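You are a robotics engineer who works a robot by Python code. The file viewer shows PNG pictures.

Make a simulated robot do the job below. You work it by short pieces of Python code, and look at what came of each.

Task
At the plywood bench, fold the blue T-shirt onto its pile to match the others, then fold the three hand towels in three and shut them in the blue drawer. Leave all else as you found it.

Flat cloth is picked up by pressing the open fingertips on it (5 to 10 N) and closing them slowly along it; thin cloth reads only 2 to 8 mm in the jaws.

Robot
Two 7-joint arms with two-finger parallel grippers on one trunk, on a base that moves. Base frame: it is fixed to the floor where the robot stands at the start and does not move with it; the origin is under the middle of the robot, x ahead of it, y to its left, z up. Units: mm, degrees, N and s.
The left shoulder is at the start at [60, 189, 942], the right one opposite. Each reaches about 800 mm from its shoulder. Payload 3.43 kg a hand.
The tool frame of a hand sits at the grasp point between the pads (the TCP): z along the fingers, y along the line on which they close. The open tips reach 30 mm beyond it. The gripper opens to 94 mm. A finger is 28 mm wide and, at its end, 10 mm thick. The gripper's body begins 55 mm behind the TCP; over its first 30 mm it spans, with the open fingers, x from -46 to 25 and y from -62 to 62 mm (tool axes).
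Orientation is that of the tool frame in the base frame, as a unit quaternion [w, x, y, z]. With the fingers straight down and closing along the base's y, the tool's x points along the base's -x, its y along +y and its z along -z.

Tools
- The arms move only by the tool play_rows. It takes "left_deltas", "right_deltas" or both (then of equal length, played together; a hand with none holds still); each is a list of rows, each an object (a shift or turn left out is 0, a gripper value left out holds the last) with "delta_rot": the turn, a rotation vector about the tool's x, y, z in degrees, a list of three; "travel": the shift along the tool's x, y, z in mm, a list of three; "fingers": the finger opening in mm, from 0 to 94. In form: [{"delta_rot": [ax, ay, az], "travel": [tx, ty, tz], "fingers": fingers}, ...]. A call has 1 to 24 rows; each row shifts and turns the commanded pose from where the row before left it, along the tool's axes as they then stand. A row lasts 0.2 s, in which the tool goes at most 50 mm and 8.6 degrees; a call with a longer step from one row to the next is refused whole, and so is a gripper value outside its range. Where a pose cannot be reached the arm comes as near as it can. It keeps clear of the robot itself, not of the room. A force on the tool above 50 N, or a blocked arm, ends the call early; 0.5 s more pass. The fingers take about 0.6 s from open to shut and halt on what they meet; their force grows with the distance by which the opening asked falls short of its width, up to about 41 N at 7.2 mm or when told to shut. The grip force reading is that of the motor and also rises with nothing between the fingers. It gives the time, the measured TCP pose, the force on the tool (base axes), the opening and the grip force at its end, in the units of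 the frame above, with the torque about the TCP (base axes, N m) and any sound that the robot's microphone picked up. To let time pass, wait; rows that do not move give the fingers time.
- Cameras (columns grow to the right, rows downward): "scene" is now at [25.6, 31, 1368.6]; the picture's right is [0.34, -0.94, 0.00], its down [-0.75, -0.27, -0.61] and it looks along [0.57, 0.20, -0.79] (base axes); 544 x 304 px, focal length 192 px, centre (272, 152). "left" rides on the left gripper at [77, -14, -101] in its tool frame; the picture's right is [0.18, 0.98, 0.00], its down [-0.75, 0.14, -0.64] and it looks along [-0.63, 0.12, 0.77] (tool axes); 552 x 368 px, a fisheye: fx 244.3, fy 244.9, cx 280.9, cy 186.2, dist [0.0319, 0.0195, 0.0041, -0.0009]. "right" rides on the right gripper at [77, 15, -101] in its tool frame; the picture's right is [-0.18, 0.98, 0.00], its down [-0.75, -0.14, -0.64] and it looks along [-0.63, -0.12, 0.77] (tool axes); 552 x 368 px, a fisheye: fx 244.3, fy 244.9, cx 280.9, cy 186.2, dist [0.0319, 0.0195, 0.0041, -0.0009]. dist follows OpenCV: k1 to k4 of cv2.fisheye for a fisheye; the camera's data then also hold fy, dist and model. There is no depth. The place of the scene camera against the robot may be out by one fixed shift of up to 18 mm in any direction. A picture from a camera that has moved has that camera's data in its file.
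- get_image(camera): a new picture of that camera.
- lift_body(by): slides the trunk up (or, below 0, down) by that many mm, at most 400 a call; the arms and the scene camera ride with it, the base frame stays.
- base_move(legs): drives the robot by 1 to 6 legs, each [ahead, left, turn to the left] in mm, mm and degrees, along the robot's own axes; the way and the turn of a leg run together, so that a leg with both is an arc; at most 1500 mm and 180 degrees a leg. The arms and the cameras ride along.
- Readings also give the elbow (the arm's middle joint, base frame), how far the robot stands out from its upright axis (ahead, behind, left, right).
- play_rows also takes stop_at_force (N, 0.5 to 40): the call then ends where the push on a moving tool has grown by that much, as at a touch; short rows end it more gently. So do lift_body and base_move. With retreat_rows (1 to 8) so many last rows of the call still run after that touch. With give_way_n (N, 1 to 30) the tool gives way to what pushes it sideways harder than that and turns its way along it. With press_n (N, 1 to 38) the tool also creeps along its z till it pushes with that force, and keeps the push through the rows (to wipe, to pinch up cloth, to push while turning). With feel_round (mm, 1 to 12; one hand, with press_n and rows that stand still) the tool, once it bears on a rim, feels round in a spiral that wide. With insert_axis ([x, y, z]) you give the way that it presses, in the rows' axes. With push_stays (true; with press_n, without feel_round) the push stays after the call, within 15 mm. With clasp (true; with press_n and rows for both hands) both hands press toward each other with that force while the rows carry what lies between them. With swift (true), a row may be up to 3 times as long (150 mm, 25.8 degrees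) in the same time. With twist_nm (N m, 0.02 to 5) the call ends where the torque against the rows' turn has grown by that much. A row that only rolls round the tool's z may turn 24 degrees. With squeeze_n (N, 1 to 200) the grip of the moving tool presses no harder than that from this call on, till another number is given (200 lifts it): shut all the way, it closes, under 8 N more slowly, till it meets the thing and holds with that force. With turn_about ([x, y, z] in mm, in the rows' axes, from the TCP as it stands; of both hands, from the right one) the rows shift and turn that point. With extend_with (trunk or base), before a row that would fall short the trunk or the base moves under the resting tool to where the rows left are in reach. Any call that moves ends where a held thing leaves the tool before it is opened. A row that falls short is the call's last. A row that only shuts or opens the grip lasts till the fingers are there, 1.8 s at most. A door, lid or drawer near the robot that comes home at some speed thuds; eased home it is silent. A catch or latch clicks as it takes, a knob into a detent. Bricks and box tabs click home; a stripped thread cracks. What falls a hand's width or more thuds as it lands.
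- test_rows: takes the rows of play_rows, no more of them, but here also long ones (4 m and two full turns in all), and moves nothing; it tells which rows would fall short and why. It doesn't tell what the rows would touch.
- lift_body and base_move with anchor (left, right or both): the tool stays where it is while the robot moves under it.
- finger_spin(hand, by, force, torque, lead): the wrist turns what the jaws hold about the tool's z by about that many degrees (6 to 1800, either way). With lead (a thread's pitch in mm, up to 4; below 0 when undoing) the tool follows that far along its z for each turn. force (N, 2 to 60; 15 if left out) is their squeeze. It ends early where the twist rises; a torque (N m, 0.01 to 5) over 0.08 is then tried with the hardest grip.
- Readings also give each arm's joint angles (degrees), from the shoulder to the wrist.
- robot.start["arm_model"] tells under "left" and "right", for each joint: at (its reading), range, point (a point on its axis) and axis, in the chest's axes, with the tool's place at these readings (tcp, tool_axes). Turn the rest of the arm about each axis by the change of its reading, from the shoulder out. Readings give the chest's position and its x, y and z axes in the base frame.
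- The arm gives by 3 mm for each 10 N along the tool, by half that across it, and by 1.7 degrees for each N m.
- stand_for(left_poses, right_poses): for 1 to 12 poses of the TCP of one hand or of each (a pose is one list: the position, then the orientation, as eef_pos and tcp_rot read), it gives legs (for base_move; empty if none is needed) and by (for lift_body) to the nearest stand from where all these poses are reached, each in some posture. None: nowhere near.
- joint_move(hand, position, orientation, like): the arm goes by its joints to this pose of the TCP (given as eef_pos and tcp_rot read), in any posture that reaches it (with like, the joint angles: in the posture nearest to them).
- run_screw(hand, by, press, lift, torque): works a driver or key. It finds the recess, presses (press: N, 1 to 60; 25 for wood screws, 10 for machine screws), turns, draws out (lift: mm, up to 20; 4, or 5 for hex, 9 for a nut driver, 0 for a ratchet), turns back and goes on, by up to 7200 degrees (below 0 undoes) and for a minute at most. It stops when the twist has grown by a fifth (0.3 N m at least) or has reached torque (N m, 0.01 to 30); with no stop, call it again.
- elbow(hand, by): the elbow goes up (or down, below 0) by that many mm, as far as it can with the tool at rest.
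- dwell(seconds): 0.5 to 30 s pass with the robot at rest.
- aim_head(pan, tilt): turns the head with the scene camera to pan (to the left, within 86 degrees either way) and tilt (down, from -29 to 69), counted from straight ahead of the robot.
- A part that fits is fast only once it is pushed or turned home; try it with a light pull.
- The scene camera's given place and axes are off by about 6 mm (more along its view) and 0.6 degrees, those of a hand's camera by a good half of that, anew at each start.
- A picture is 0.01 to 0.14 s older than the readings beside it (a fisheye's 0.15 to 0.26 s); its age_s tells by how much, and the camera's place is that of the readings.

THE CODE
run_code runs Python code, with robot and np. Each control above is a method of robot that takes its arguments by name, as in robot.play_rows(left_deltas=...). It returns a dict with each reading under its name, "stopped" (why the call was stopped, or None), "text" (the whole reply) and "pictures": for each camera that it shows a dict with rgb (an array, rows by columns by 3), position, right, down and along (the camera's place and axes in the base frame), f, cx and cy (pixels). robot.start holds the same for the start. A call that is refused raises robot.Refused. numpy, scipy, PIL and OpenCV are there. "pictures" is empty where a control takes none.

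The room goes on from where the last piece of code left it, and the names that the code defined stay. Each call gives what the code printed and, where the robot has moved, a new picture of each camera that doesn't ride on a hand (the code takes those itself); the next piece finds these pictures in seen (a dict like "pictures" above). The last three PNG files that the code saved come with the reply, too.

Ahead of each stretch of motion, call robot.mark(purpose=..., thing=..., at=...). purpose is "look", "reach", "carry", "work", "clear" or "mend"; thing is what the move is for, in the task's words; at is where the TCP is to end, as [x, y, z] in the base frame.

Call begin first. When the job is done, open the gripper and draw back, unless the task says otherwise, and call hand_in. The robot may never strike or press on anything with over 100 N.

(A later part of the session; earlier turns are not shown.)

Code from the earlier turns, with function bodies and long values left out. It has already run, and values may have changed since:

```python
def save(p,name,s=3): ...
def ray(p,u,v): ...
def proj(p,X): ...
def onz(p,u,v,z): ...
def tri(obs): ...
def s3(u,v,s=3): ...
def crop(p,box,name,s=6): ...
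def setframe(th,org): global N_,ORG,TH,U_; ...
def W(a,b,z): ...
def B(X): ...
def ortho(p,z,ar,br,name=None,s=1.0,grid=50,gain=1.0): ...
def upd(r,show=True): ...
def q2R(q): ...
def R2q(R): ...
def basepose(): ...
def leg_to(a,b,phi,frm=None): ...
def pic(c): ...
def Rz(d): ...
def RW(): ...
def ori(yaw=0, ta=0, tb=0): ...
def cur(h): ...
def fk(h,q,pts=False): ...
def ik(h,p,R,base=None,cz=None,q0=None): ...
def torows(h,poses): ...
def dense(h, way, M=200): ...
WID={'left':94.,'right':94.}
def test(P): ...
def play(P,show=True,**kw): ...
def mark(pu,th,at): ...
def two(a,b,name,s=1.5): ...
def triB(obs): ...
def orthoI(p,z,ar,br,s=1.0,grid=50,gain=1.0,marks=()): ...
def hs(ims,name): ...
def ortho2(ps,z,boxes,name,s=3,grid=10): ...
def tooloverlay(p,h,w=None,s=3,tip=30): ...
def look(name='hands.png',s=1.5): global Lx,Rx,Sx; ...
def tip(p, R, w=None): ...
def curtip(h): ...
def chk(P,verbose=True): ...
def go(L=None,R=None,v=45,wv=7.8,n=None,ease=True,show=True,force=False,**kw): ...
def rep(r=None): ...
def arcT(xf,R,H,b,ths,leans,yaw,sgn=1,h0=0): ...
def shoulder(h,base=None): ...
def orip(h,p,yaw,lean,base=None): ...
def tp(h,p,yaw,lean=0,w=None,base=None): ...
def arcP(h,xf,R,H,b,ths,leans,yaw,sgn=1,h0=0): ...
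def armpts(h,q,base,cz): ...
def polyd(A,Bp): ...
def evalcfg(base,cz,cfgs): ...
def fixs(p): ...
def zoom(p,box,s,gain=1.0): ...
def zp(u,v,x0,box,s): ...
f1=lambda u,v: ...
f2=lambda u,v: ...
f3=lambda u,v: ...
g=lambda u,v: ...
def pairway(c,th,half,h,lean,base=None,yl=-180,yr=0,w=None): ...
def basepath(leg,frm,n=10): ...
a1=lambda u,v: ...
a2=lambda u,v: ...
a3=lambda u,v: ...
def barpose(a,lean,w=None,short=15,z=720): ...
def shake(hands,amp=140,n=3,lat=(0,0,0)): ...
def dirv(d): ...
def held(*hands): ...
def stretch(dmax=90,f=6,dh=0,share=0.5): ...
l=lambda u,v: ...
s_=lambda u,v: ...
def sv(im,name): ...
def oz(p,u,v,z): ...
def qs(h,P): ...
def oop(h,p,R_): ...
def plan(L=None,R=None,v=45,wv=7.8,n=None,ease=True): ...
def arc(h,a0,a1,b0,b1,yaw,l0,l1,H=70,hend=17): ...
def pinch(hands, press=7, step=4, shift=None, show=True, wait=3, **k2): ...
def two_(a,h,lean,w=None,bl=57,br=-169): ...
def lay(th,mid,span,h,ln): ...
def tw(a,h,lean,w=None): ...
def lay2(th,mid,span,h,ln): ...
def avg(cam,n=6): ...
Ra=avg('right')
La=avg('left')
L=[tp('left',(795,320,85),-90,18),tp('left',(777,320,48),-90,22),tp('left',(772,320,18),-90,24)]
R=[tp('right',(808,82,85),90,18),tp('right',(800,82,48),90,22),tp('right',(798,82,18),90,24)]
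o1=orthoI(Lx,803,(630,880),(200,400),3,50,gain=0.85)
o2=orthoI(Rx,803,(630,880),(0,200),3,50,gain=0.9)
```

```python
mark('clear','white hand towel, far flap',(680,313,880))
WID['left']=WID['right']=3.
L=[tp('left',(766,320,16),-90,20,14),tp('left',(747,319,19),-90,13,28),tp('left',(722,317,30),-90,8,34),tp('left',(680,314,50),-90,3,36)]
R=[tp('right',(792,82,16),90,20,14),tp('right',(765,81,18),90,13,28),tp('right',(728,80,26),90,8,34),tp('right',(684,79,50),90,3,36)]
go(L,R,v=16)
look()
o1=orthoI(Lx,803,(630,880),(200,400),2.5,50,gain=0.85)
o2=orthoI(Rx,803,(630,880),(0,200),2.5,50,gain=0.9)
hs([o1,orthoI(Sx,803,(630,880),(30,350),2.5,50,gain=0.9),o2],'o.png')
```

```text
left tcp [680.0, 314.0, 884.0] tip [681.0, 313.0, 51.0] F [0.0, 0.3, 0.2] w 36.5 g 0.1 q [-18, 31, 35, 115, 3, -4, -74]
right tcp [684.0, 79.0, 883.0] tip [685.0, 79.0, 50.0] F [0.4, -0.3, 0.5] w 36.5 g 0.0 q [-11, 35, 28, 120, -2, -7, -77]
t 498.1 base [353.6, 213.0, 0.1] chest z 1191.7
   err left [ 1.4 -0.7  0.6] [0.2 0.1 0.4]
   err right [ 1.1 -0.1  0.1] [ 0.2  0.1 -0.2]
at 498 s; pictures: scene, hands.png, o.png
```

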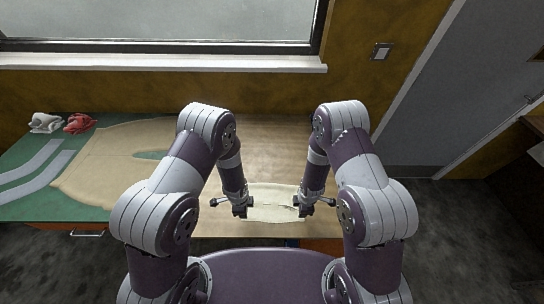

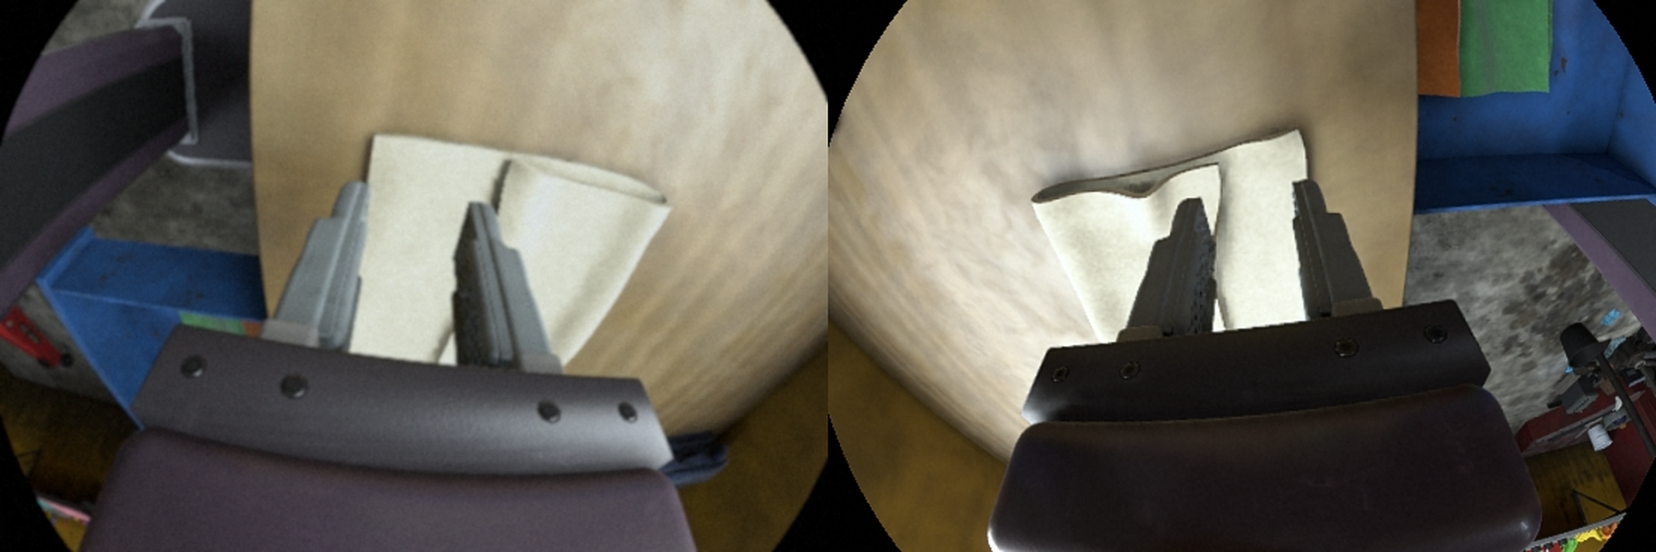

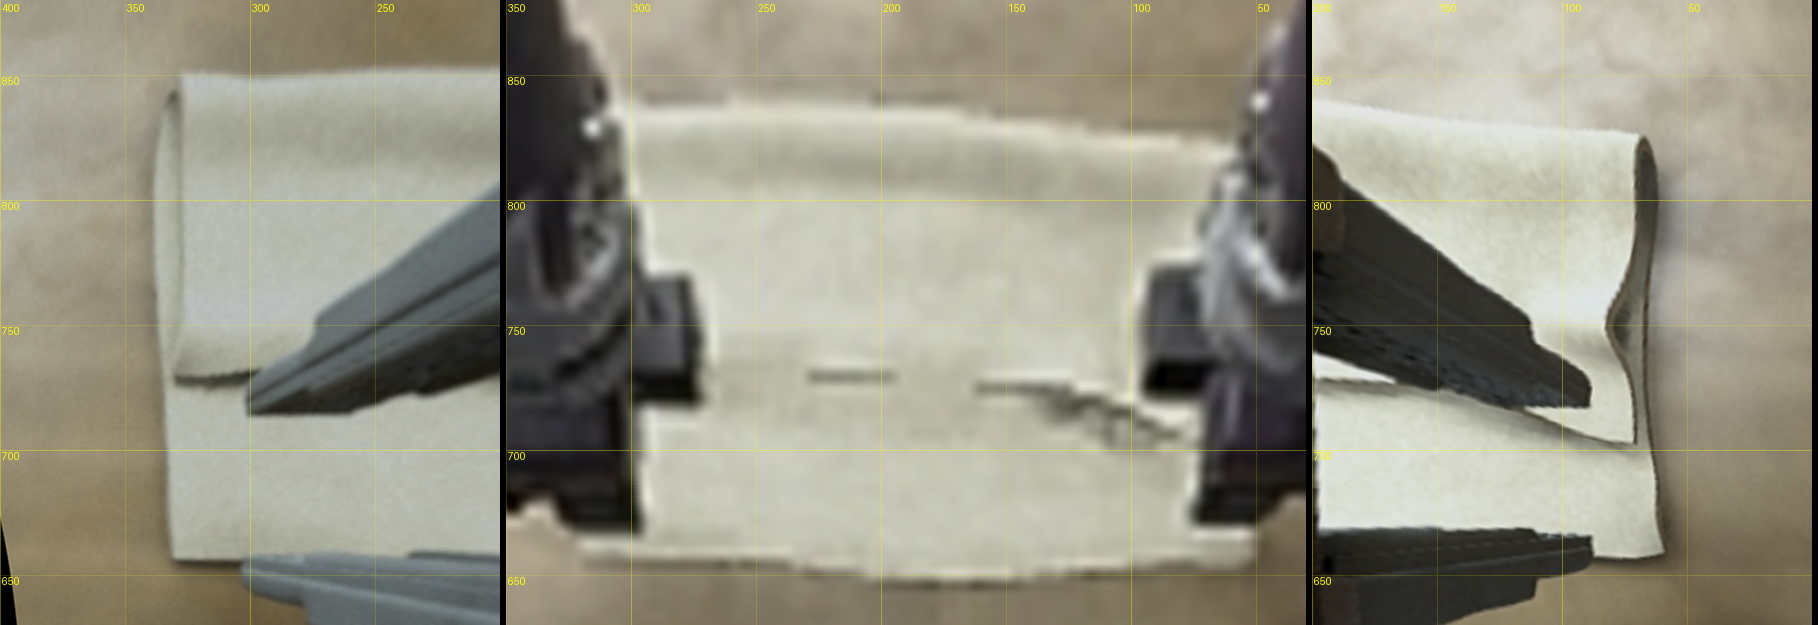

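```python
mark('mend','white hand towel, corners of the too long flap',(733,315,840))
go([tp('left',(732,315,32),-90,0.5,36)],[tp('right',(711,88,32),79,0.5,36)],v=25)
look()
Ra=avg('right',4); La=avg('left',4)
o1=orthoI(La,807,(690,790),(260,360),6,10,gain=0.85)
o2=orthoI(Ra,807,(670,770),(40,140),6,10,gain=0.9)
hs([o1,o2],'o.png')
```

```text
left tcp [731.0, 315.0, 865.0] tip [732.0, 315.0, 32.0] F [-0.1, 0.6, 0.0] w 36.5 g 0.0 q [-15, 39, 31, 103, 4, 6, -79]
right tcp [711.0, 87.0, 865.0] tip [711.0, 87.0, 32.0] F [-0.3, -0.6, 0.6] w 36.5 g 0.1 q [-12, 42, 25, 113, -2, 0, -65]
t 499.4 base [353.6, 213.0, 0.1] chest z 1191.7
   err left [-0.4  0.2 -0.3] [-0.4  0.1 -0.1]
   err right [-0.1 -0.5  0.2] [-0.1 -0.   0.1]
at 499 s; pictures: scene, hands.png, o.png
```

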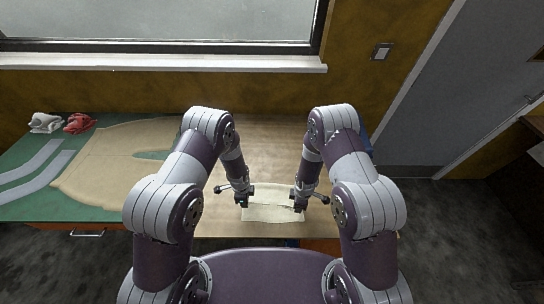

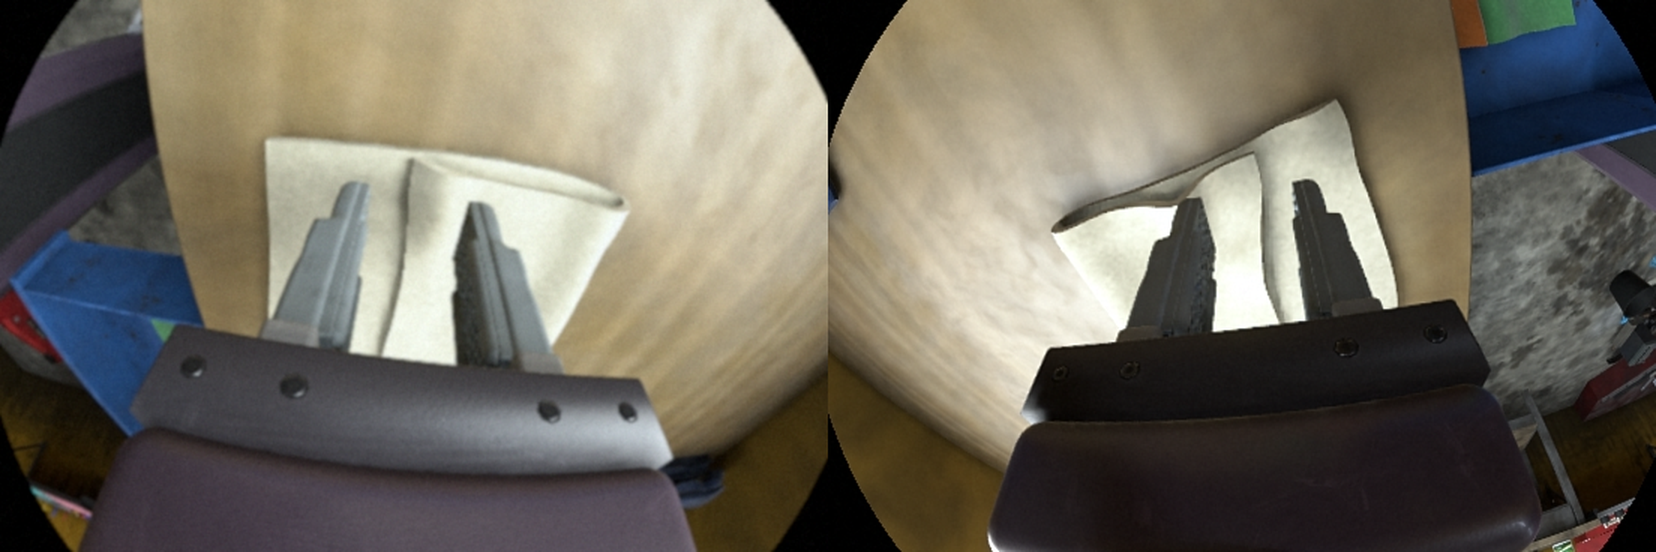

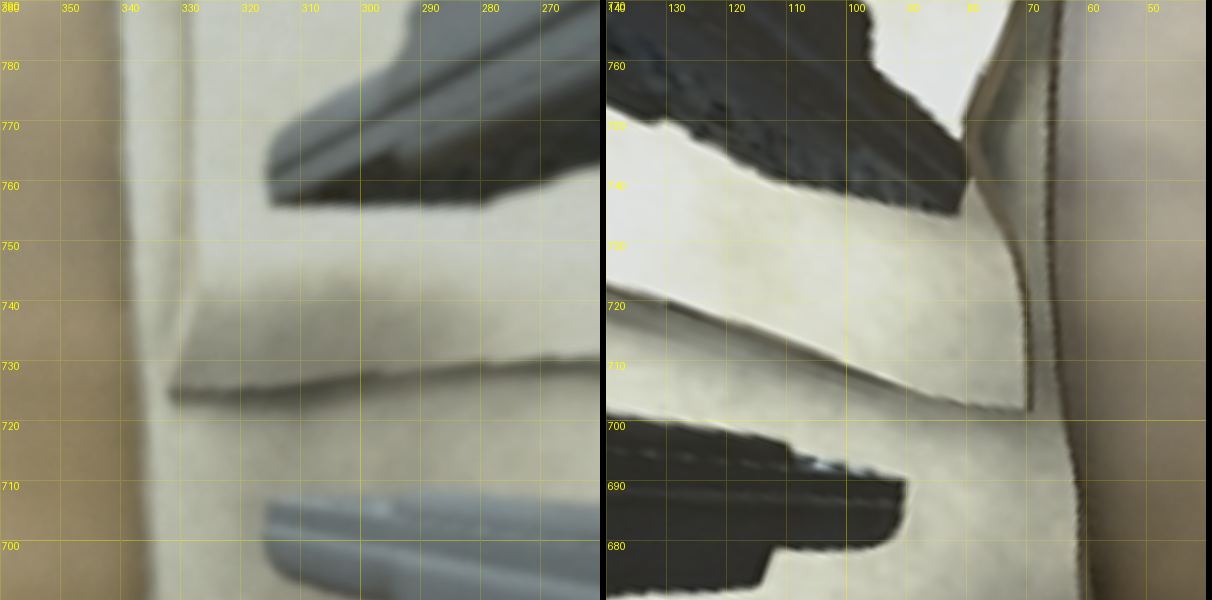

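```python
go([tp('left',(728,315,13),-90,0.6,36)],[tp('right',(707,86,13),79,0.6,36)],v=20,show=False)
pinch(['left','right'],press=4.5,shift={'left':(11,0,0),'right':(10.8,-2,0)},wait=4,squeeze_n=35)
look()
```

```text
left tcp [741.0, 315.0, 840.0] tip [741.0, 314.0, 7.0] F [0.5, 2.2, 10.6] w 2.6 g 41.0 q [-15, 44, 33, 97, -2, 5, -73]
right tcp [717.0, 84.0, 839.0] tip [718.0, 84.0, 6.0] F [-1.3, -0.5, 4.5] w 2.6 g 41.1 q [-11, 50, 22, 110, -3, -2, -65]
t 503.2 base [353.6, 213.0, 0.1] chest z 1195.1
at 503 s; pictures: scene, hands.png
```

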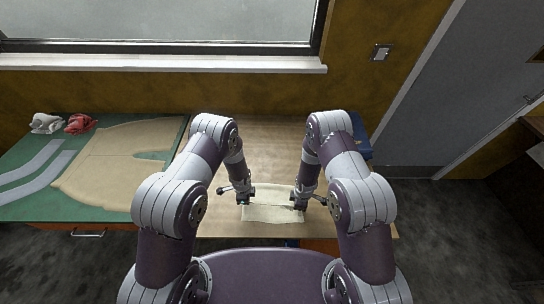

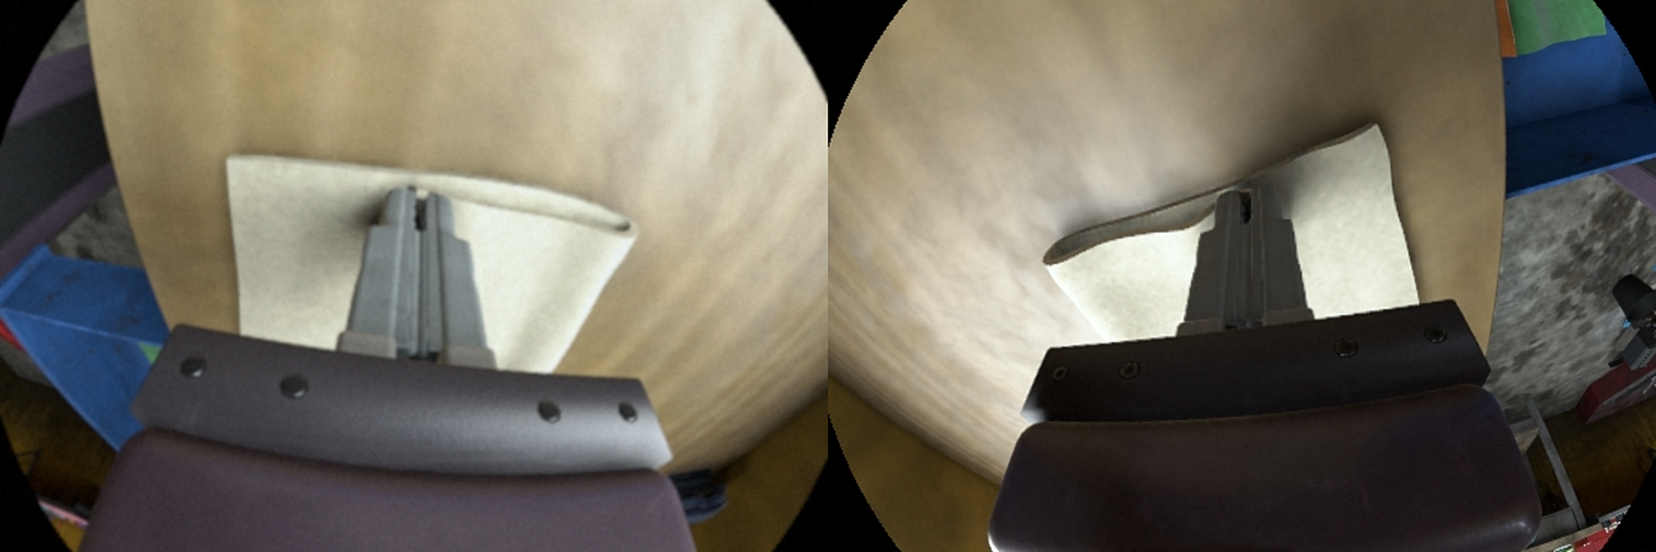

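```python
held('left','right')
L=[tp('left',(755,316,38),-90,3),tp('left',(795,318,66),-90,7),tp('left',(812,319,52),-90,10),tp('left',(794,319,16),-90,12)]
R=[tp('right',(738,84,38),82,3),tp('right',(790,84,66),87,7),tp('right',(812,84,52),90,10),tp('right',(794,84,16),90,12)]
go(L,R,v=22)
held('left','right')
look()
o1=orthoI(Lx,805,(630,900),(200,400),2.5,50,gain=0.85)
o2=orthoI(Rx,805,(630,900),(0,200),2.5,50,gain=0.9)
hs([o1,orthoI(Sx,805,(630,900),(30,350),2.5,50,gain=0.9),o2],'o.png')
```

```text
left tcp [787.0, 321.0, 845.0] tip [793.0, 319.0, 13.0] F [0.2, 0.9, 2.7] w 2.6 g 40.7 q [-12, 45, 31, 98, 2, -6, -80]
right tcp [788.0, 83.0, 847.0] tip [795.0, 83.0, 15.0] F [0.3, -0.1, 0.5] w 2.6 g 40.7 q [-9, 48, 24, 103, 2, -7, -82]
t 505.5 base [353.6, 213.0, 0.1] chest z 1194.3
   err left [-1.3  0.3 -2.9] [ 0.1 -0.1  0.1]
   err right [ 0.5 -0.5 -1.2] [-0.1 -0.1 -0.3]
at 506 s; pictures: scene, hands.png, o.png
```

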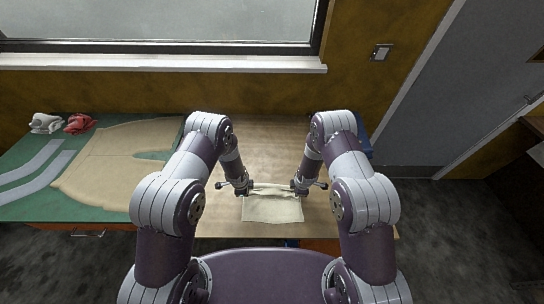

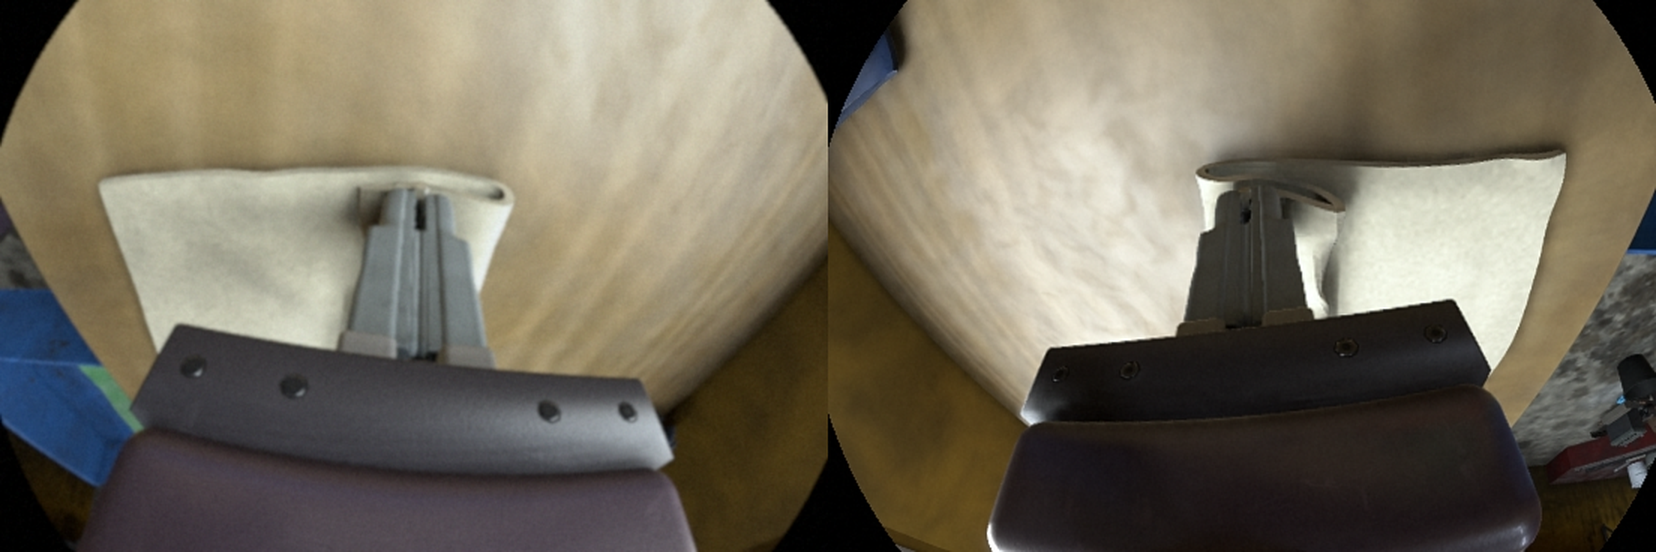

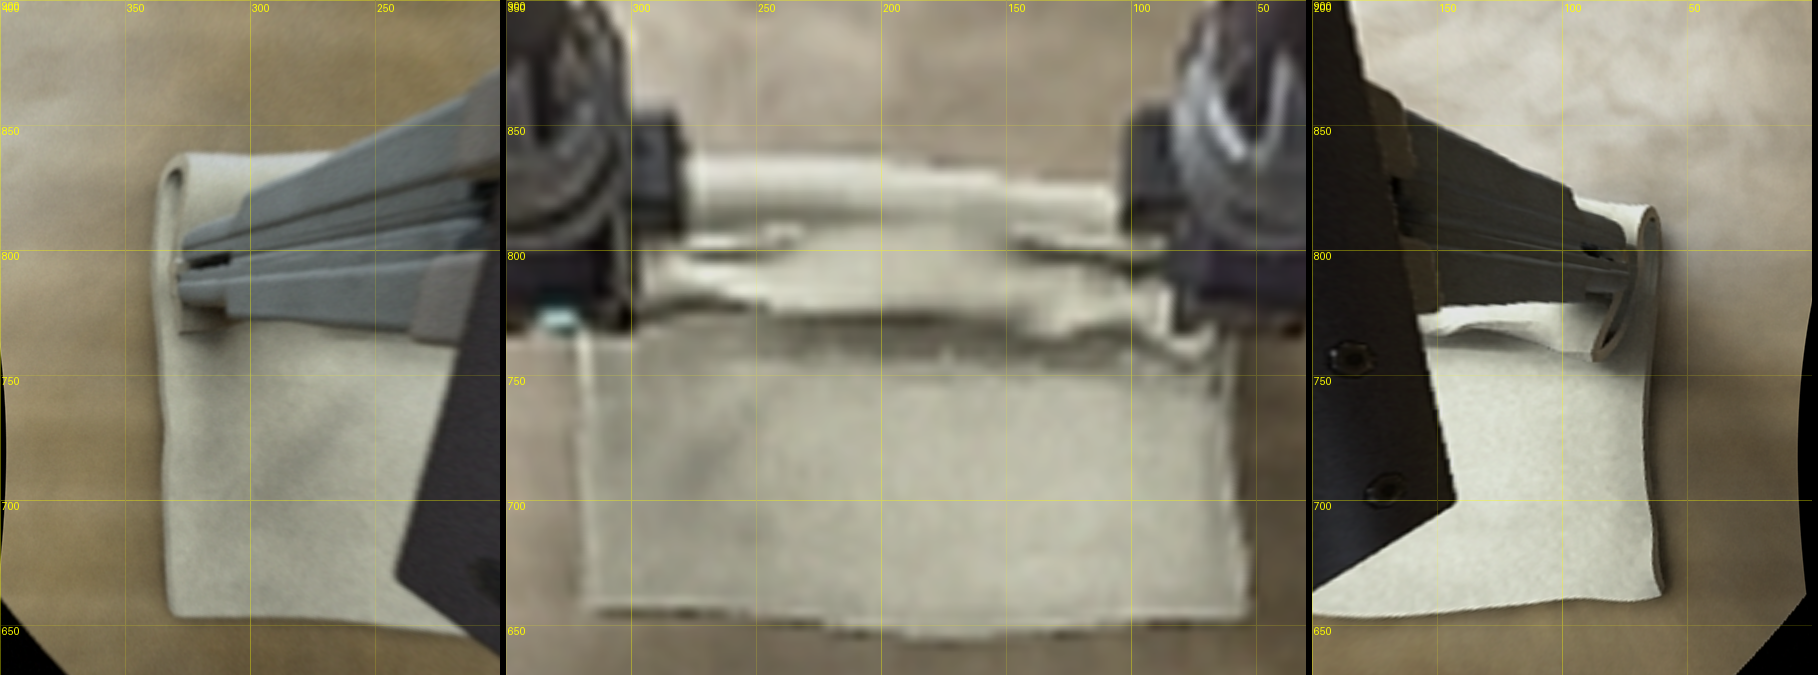

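```python
mark('mend','white hand towel, open the flap out',(935,316,850))
L=[tp('left',(812,319,62),-90,8),tp('left',(875,318,68),-90,4),tp('left',(938,316,16),-90,3)]
R=[tp('right',(812,84,62),90,8),tp('right',(875,84,68),90,4),tp('right',(938,82,16),90,3)]
go(L,R,v=28)
held('left','right')
look()
o1=orthoI(Lx,802,(630,980),(200,400),2,50,gain=0.85)
o2=orthoI(Rx,802,(630,980),(0,200),2,50,gain=0.9)
hs([o1,orthoI(Sx,802,(630,980),(30,350),2,50,gain=0.9),o2],'o.png')
```

```text
left tcp [936.0, 316.0, 848.0] tip [938.0, 316.0, 15.0] F [0.0, 0.6, 0.2] w 2.6 g 41.6 q [-9, 72, 9, 58, 0, 38, -81]
right tcp [936.0, 82.0, 850.0] tip [938.0, 82.0, 17.0] F [-0.2, -0.4, 0.4] w 2.6 g 41.2 q [-6, 72, 5, 63, 0, 36, -84]
t 507.8 base [353.6, 213.0, 0.1] chest z 1194.1
   err left [-0.3 -0.1 -0.8] [-0.3 -0.1 -0.2]
   err right [-0.5 -0.2  0.5] [ 0.3 -0.4  0.1]
at 508 s; pictures: scene, hands.png, o.png
```

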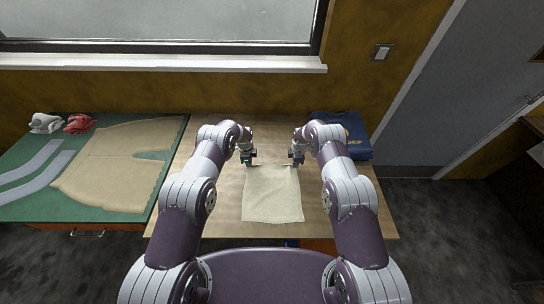

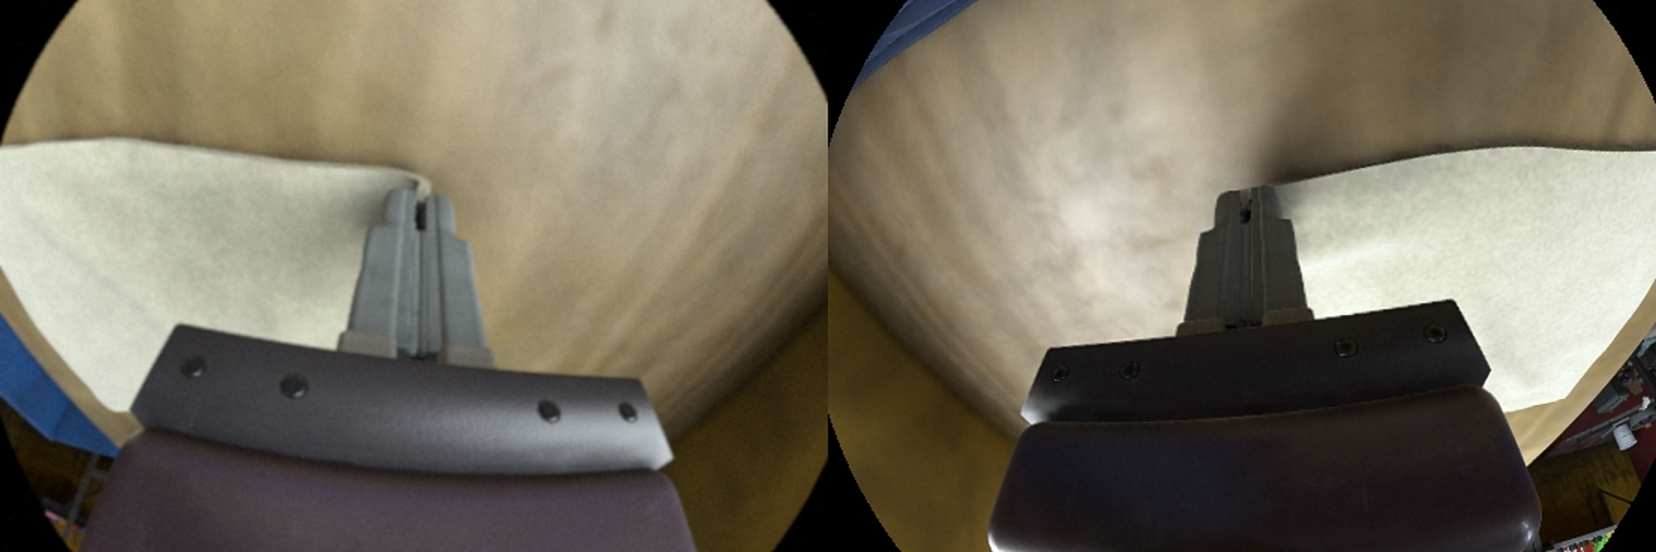

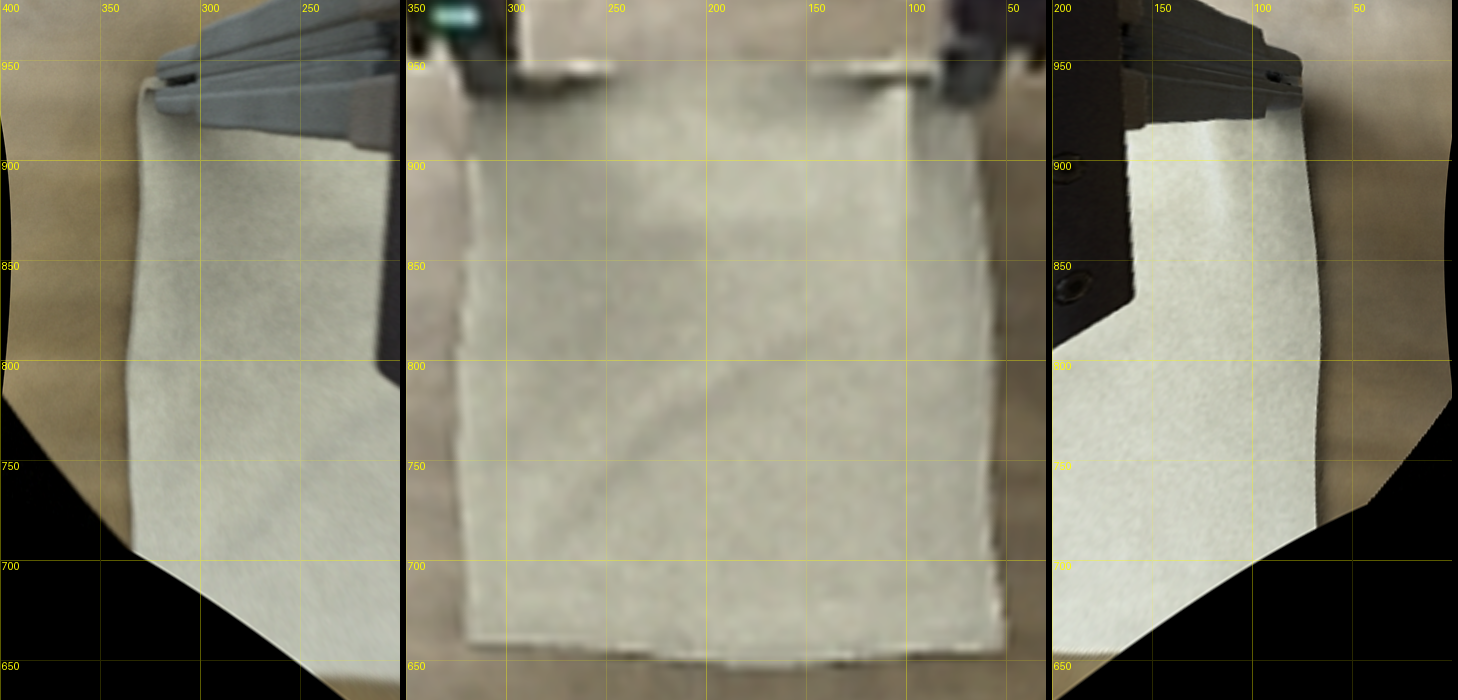

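```python
mark('work','white hand towel, fold the far third',(792,320,850))
seq=[(922,52,6),(888,84,12),(850,92,17),(820,74,20)]
L=[tp('left',(a,317+i,h),-90,l) for i,(a,h,l) in enumerate(seq)]
R=[tp('right',(a,80,h),90,l) for a,h,l in seq]
go(L,R,v=24)
held('left','right')
look()
o1=orthoI(Lx,805,(630,900),(200,400),2.5,50,gain=0.85)
o2=orthoI(Rx,805,(630,900),(0,200),2.5,50,gain=0.9)
hs([o1,orthoI(Sx,805,(630,900),(30,350),2.5,50,gain=0.9),o2],'o.png')
```

```text
left tcp [810.0, 321.0, 906.0] tip [820.0, 319.0, 75.0] F [0.1, 0.1, 0.5] w 2.6 g 41.0 q [-12, 34, 32, 102, 2, -8, -81]
right tcp [809.0, 79.0, 906.0] tip [819.0, 80.0, 75.0] F [0.4, 0.0, 0.3] w 2.6 g 41.6 q [-8, 37, 26, 107, 2, -10, -84]
t 510.0 base [353.6, 213.0, 0.1] chest z 1193.8
   err left [ 0.3 -0.8  0.6] [0.3 0.6 0.1]
   err right [-0.4  0.1  0.6] [-0.3  0.5 -0.1]
at 510 s; pictures: scene, hands.png, o.png
```

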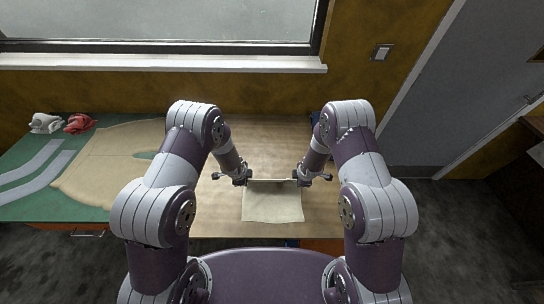

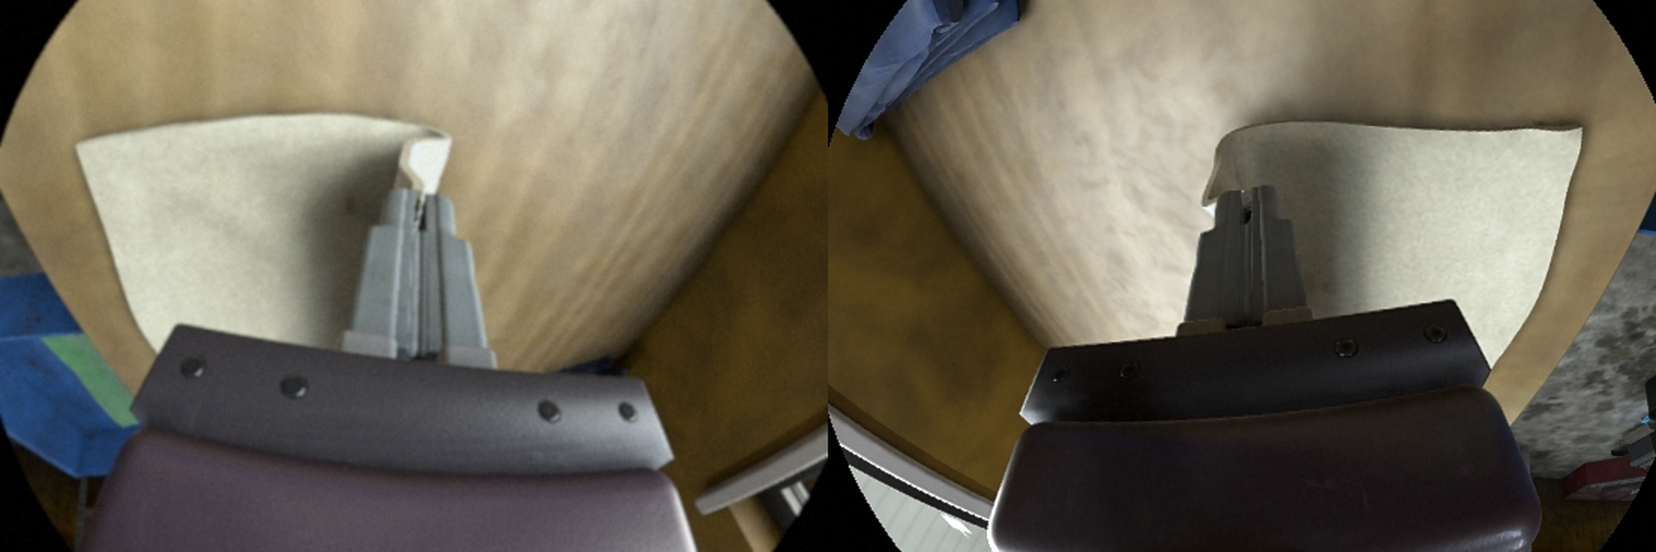

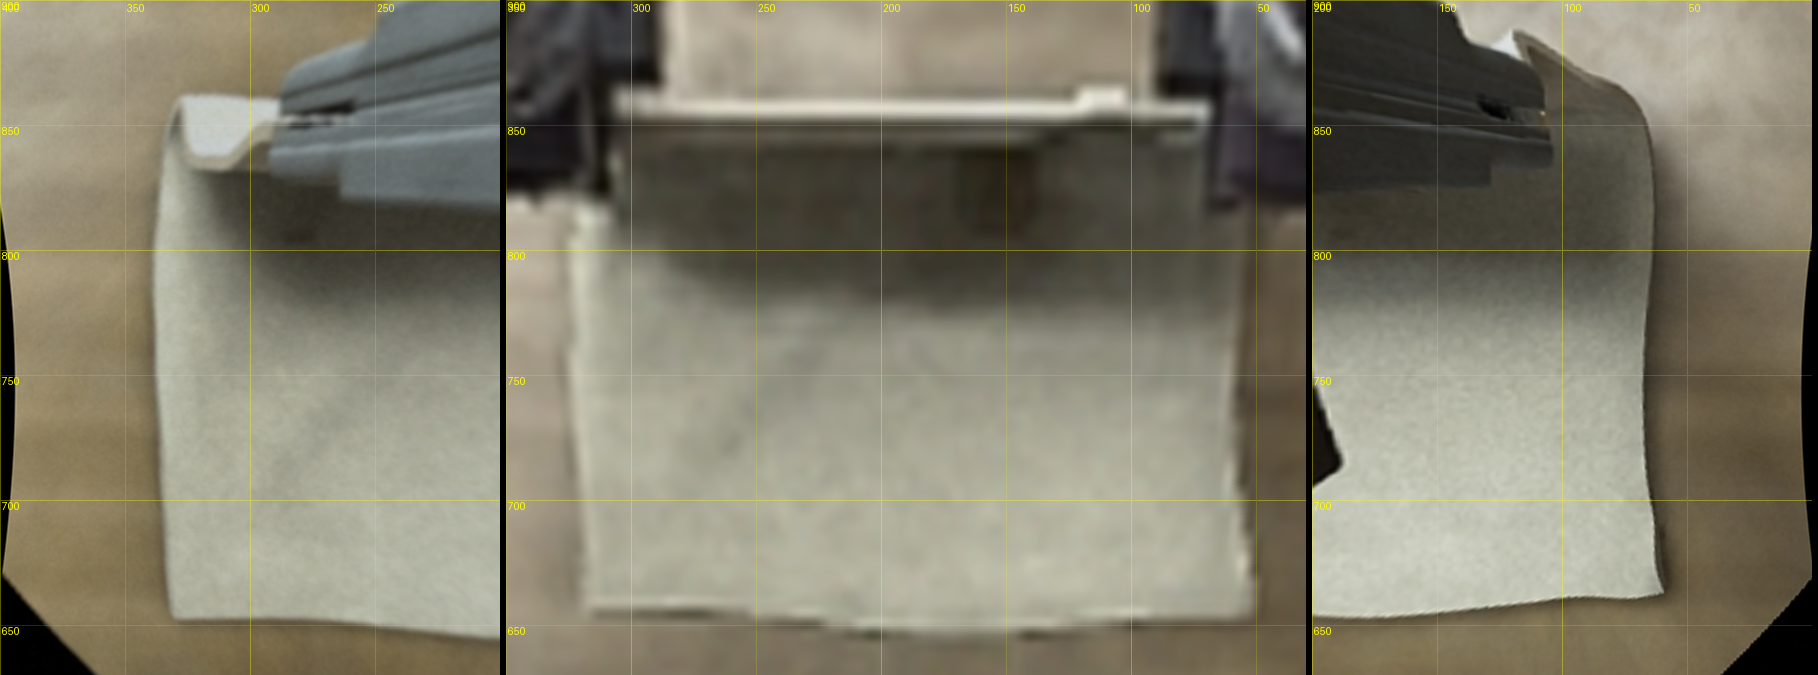

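```python
go([tp('left',(795,321,50),-90,20),tp('left',(784,321,18),-90,18)],[tp('right',(798,80,50),90,20),tp('right',(787,80,18),90,18)],v=22)
held('left','right')
look()
o1=orthoI(Lx,805,(630,900),(200,400),2.5,50,gain=0.85)
o2=orthoI(Rx,805,(630,900),(0,200),2.5,50,gain=0.9)
hs([o1,orthoI(Sx,805,(630,900),(30,350),2.5,50,gain=0.9),o2],'o.png')
```

```text
left tcp [775.0, 323.0, 849.0] tip [784.0, 320.0, 17.0] F [0.1, 0.0, 0.4] w 2.6 g 41.2 q [-12, 40, 37, 101, -1, -17, -77]
right tcp [779.0, 79.0, 849.0] tip [788.0, 80.0, 17.0] F [0.3, 0.3, 0.4] w 2.6 g 41.2 q [-8, 44, 31, 105, -1, -19, -80]
t 511.5 base [353.6, 213.0, 0.1] chest z 1193.8
   err left [-0.2 -0.4 -0.6] [-0.3 -0.1  0.2]
   err right [ 1.1  0.  -0.7] [ 0.4 -0.2 -0.3]
at 512 s; pictures: scene, hands.png, o.png
```

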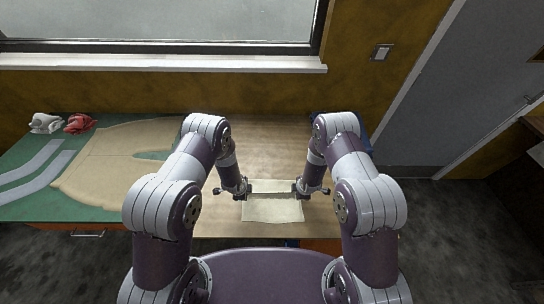

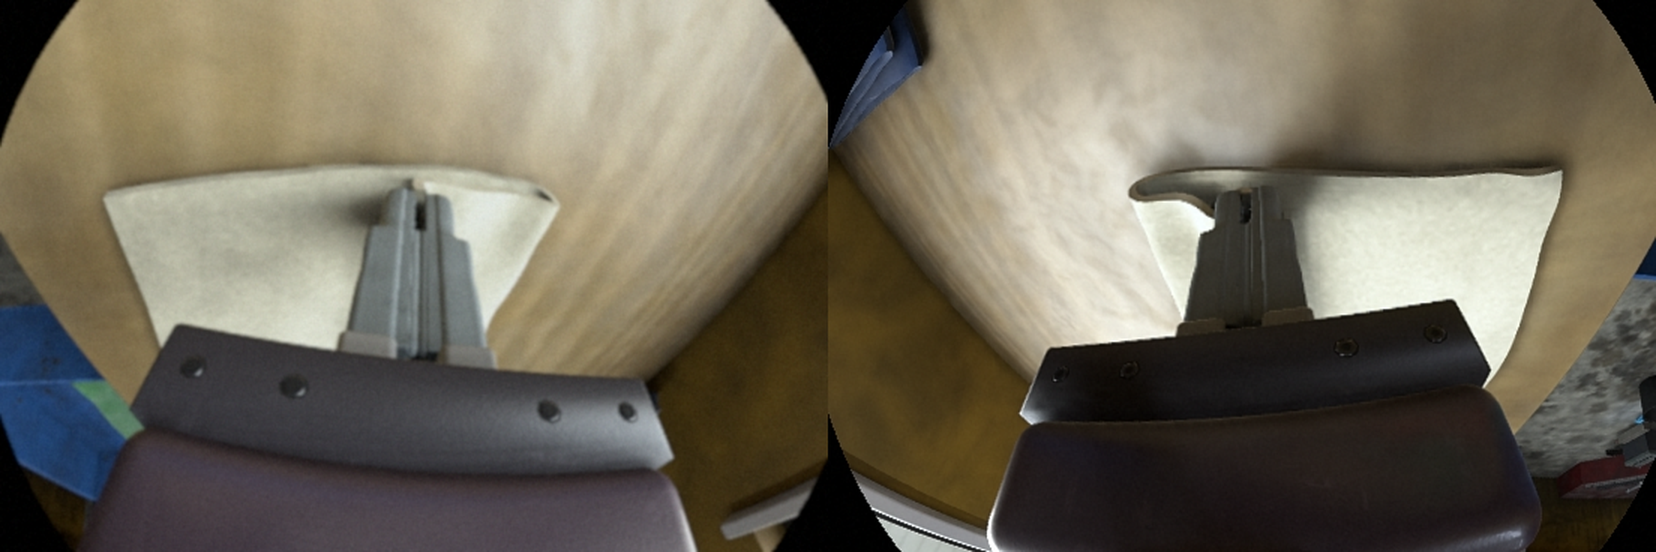

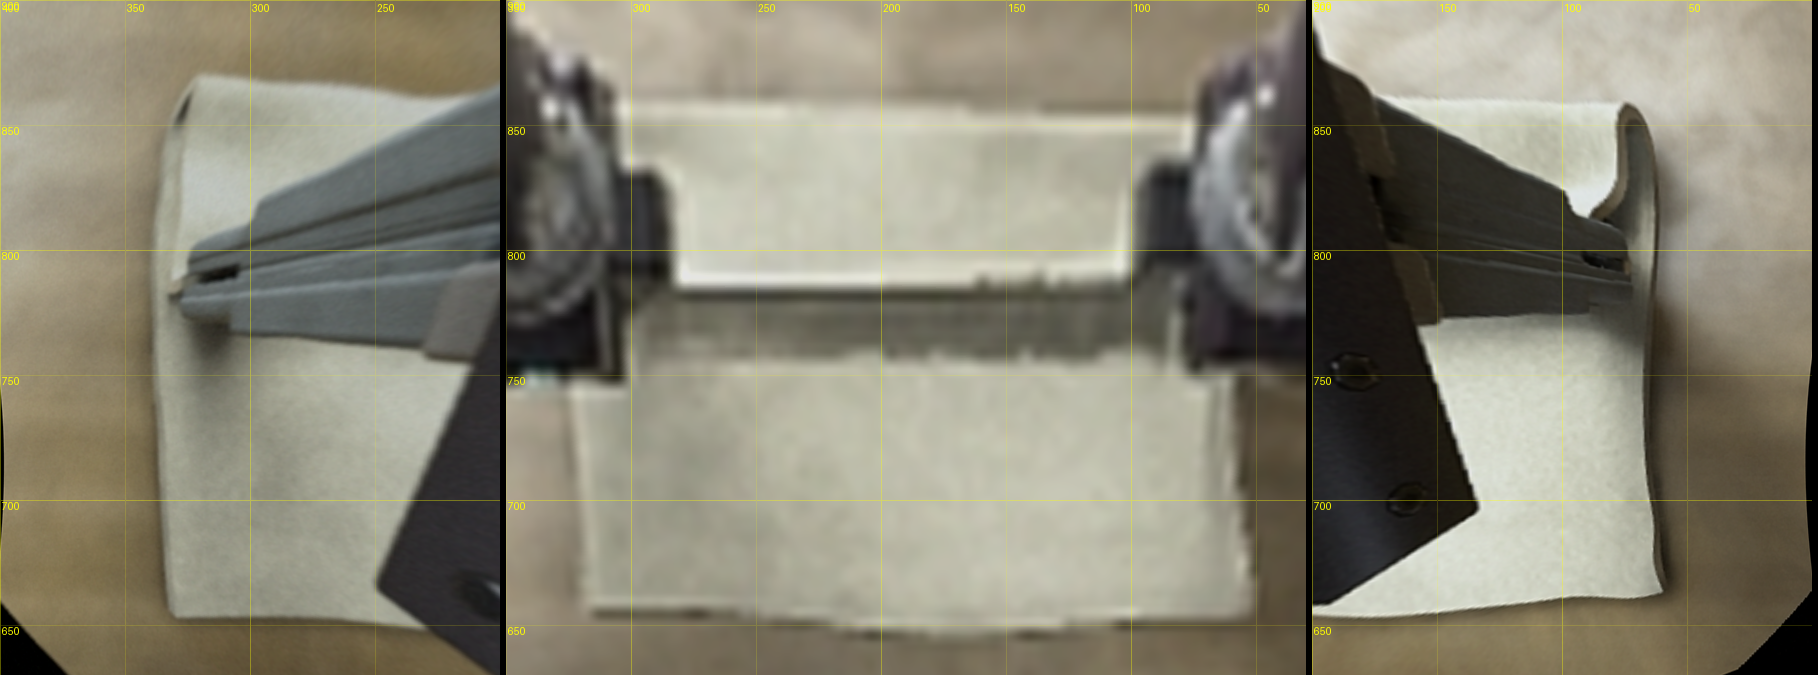

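```python
mark('reach','white hand towel, near corners',(659,314,840))
WID['left']=WID['right']=3.
L=[tp('left',(779,321,16),-90,16,14),tp('left',(760,320,20),-90,11,28),tp('left',(715,317,36),-90,5,36),tp('left',(660,314,30),-90,1.2,36)]
R=[tp('right',(782,80,16),90,16,14),tp('right',(763,80,20),90,11,28),tp('right',(718,79,36),90,5,36),tp('right',(665,78,30),90,1.2,36)]
go(L,R,v=18)
look()
o1=orthoI(Lx,803,(630,900),(200,400),2.5,50,gain=0.85)
o2=orthoI(Rx,803,(630,900),(0,200),2.5,50,gain=0.9)
hs([o1,orthoI(Sx,805,(630,900),(30,350),2.5,50,gain=0.9),o2],'o.png')
```

```text
left tcp [660.0, 315.0, 863.0] tip [660.0, 315.0, 30.0] F [-0.2, 0.3, 0.3] w 34.5 g 0.0 q [-19, 33, 40, 112, 1, -7, -72]
right tcp [664.0, 77.0, 863.0] tip [665.0, 77.0, 30.0] F [0.4, -0.2, 0.2] w 34.8 g 0.1 q [-12, 36, 34, 117, 1, -9, -79]
t 513.6 base [353.6, 213.0, 0.1] chest z 1193.9
   err left [0.3 0.6 0.1] [ 0.1  0.  -0.1]
   err right [-0.  -0.6  0.3] [ 0.  -0.2  0.3]
at 514 s; pictures: scene, hands.png, o.png
```

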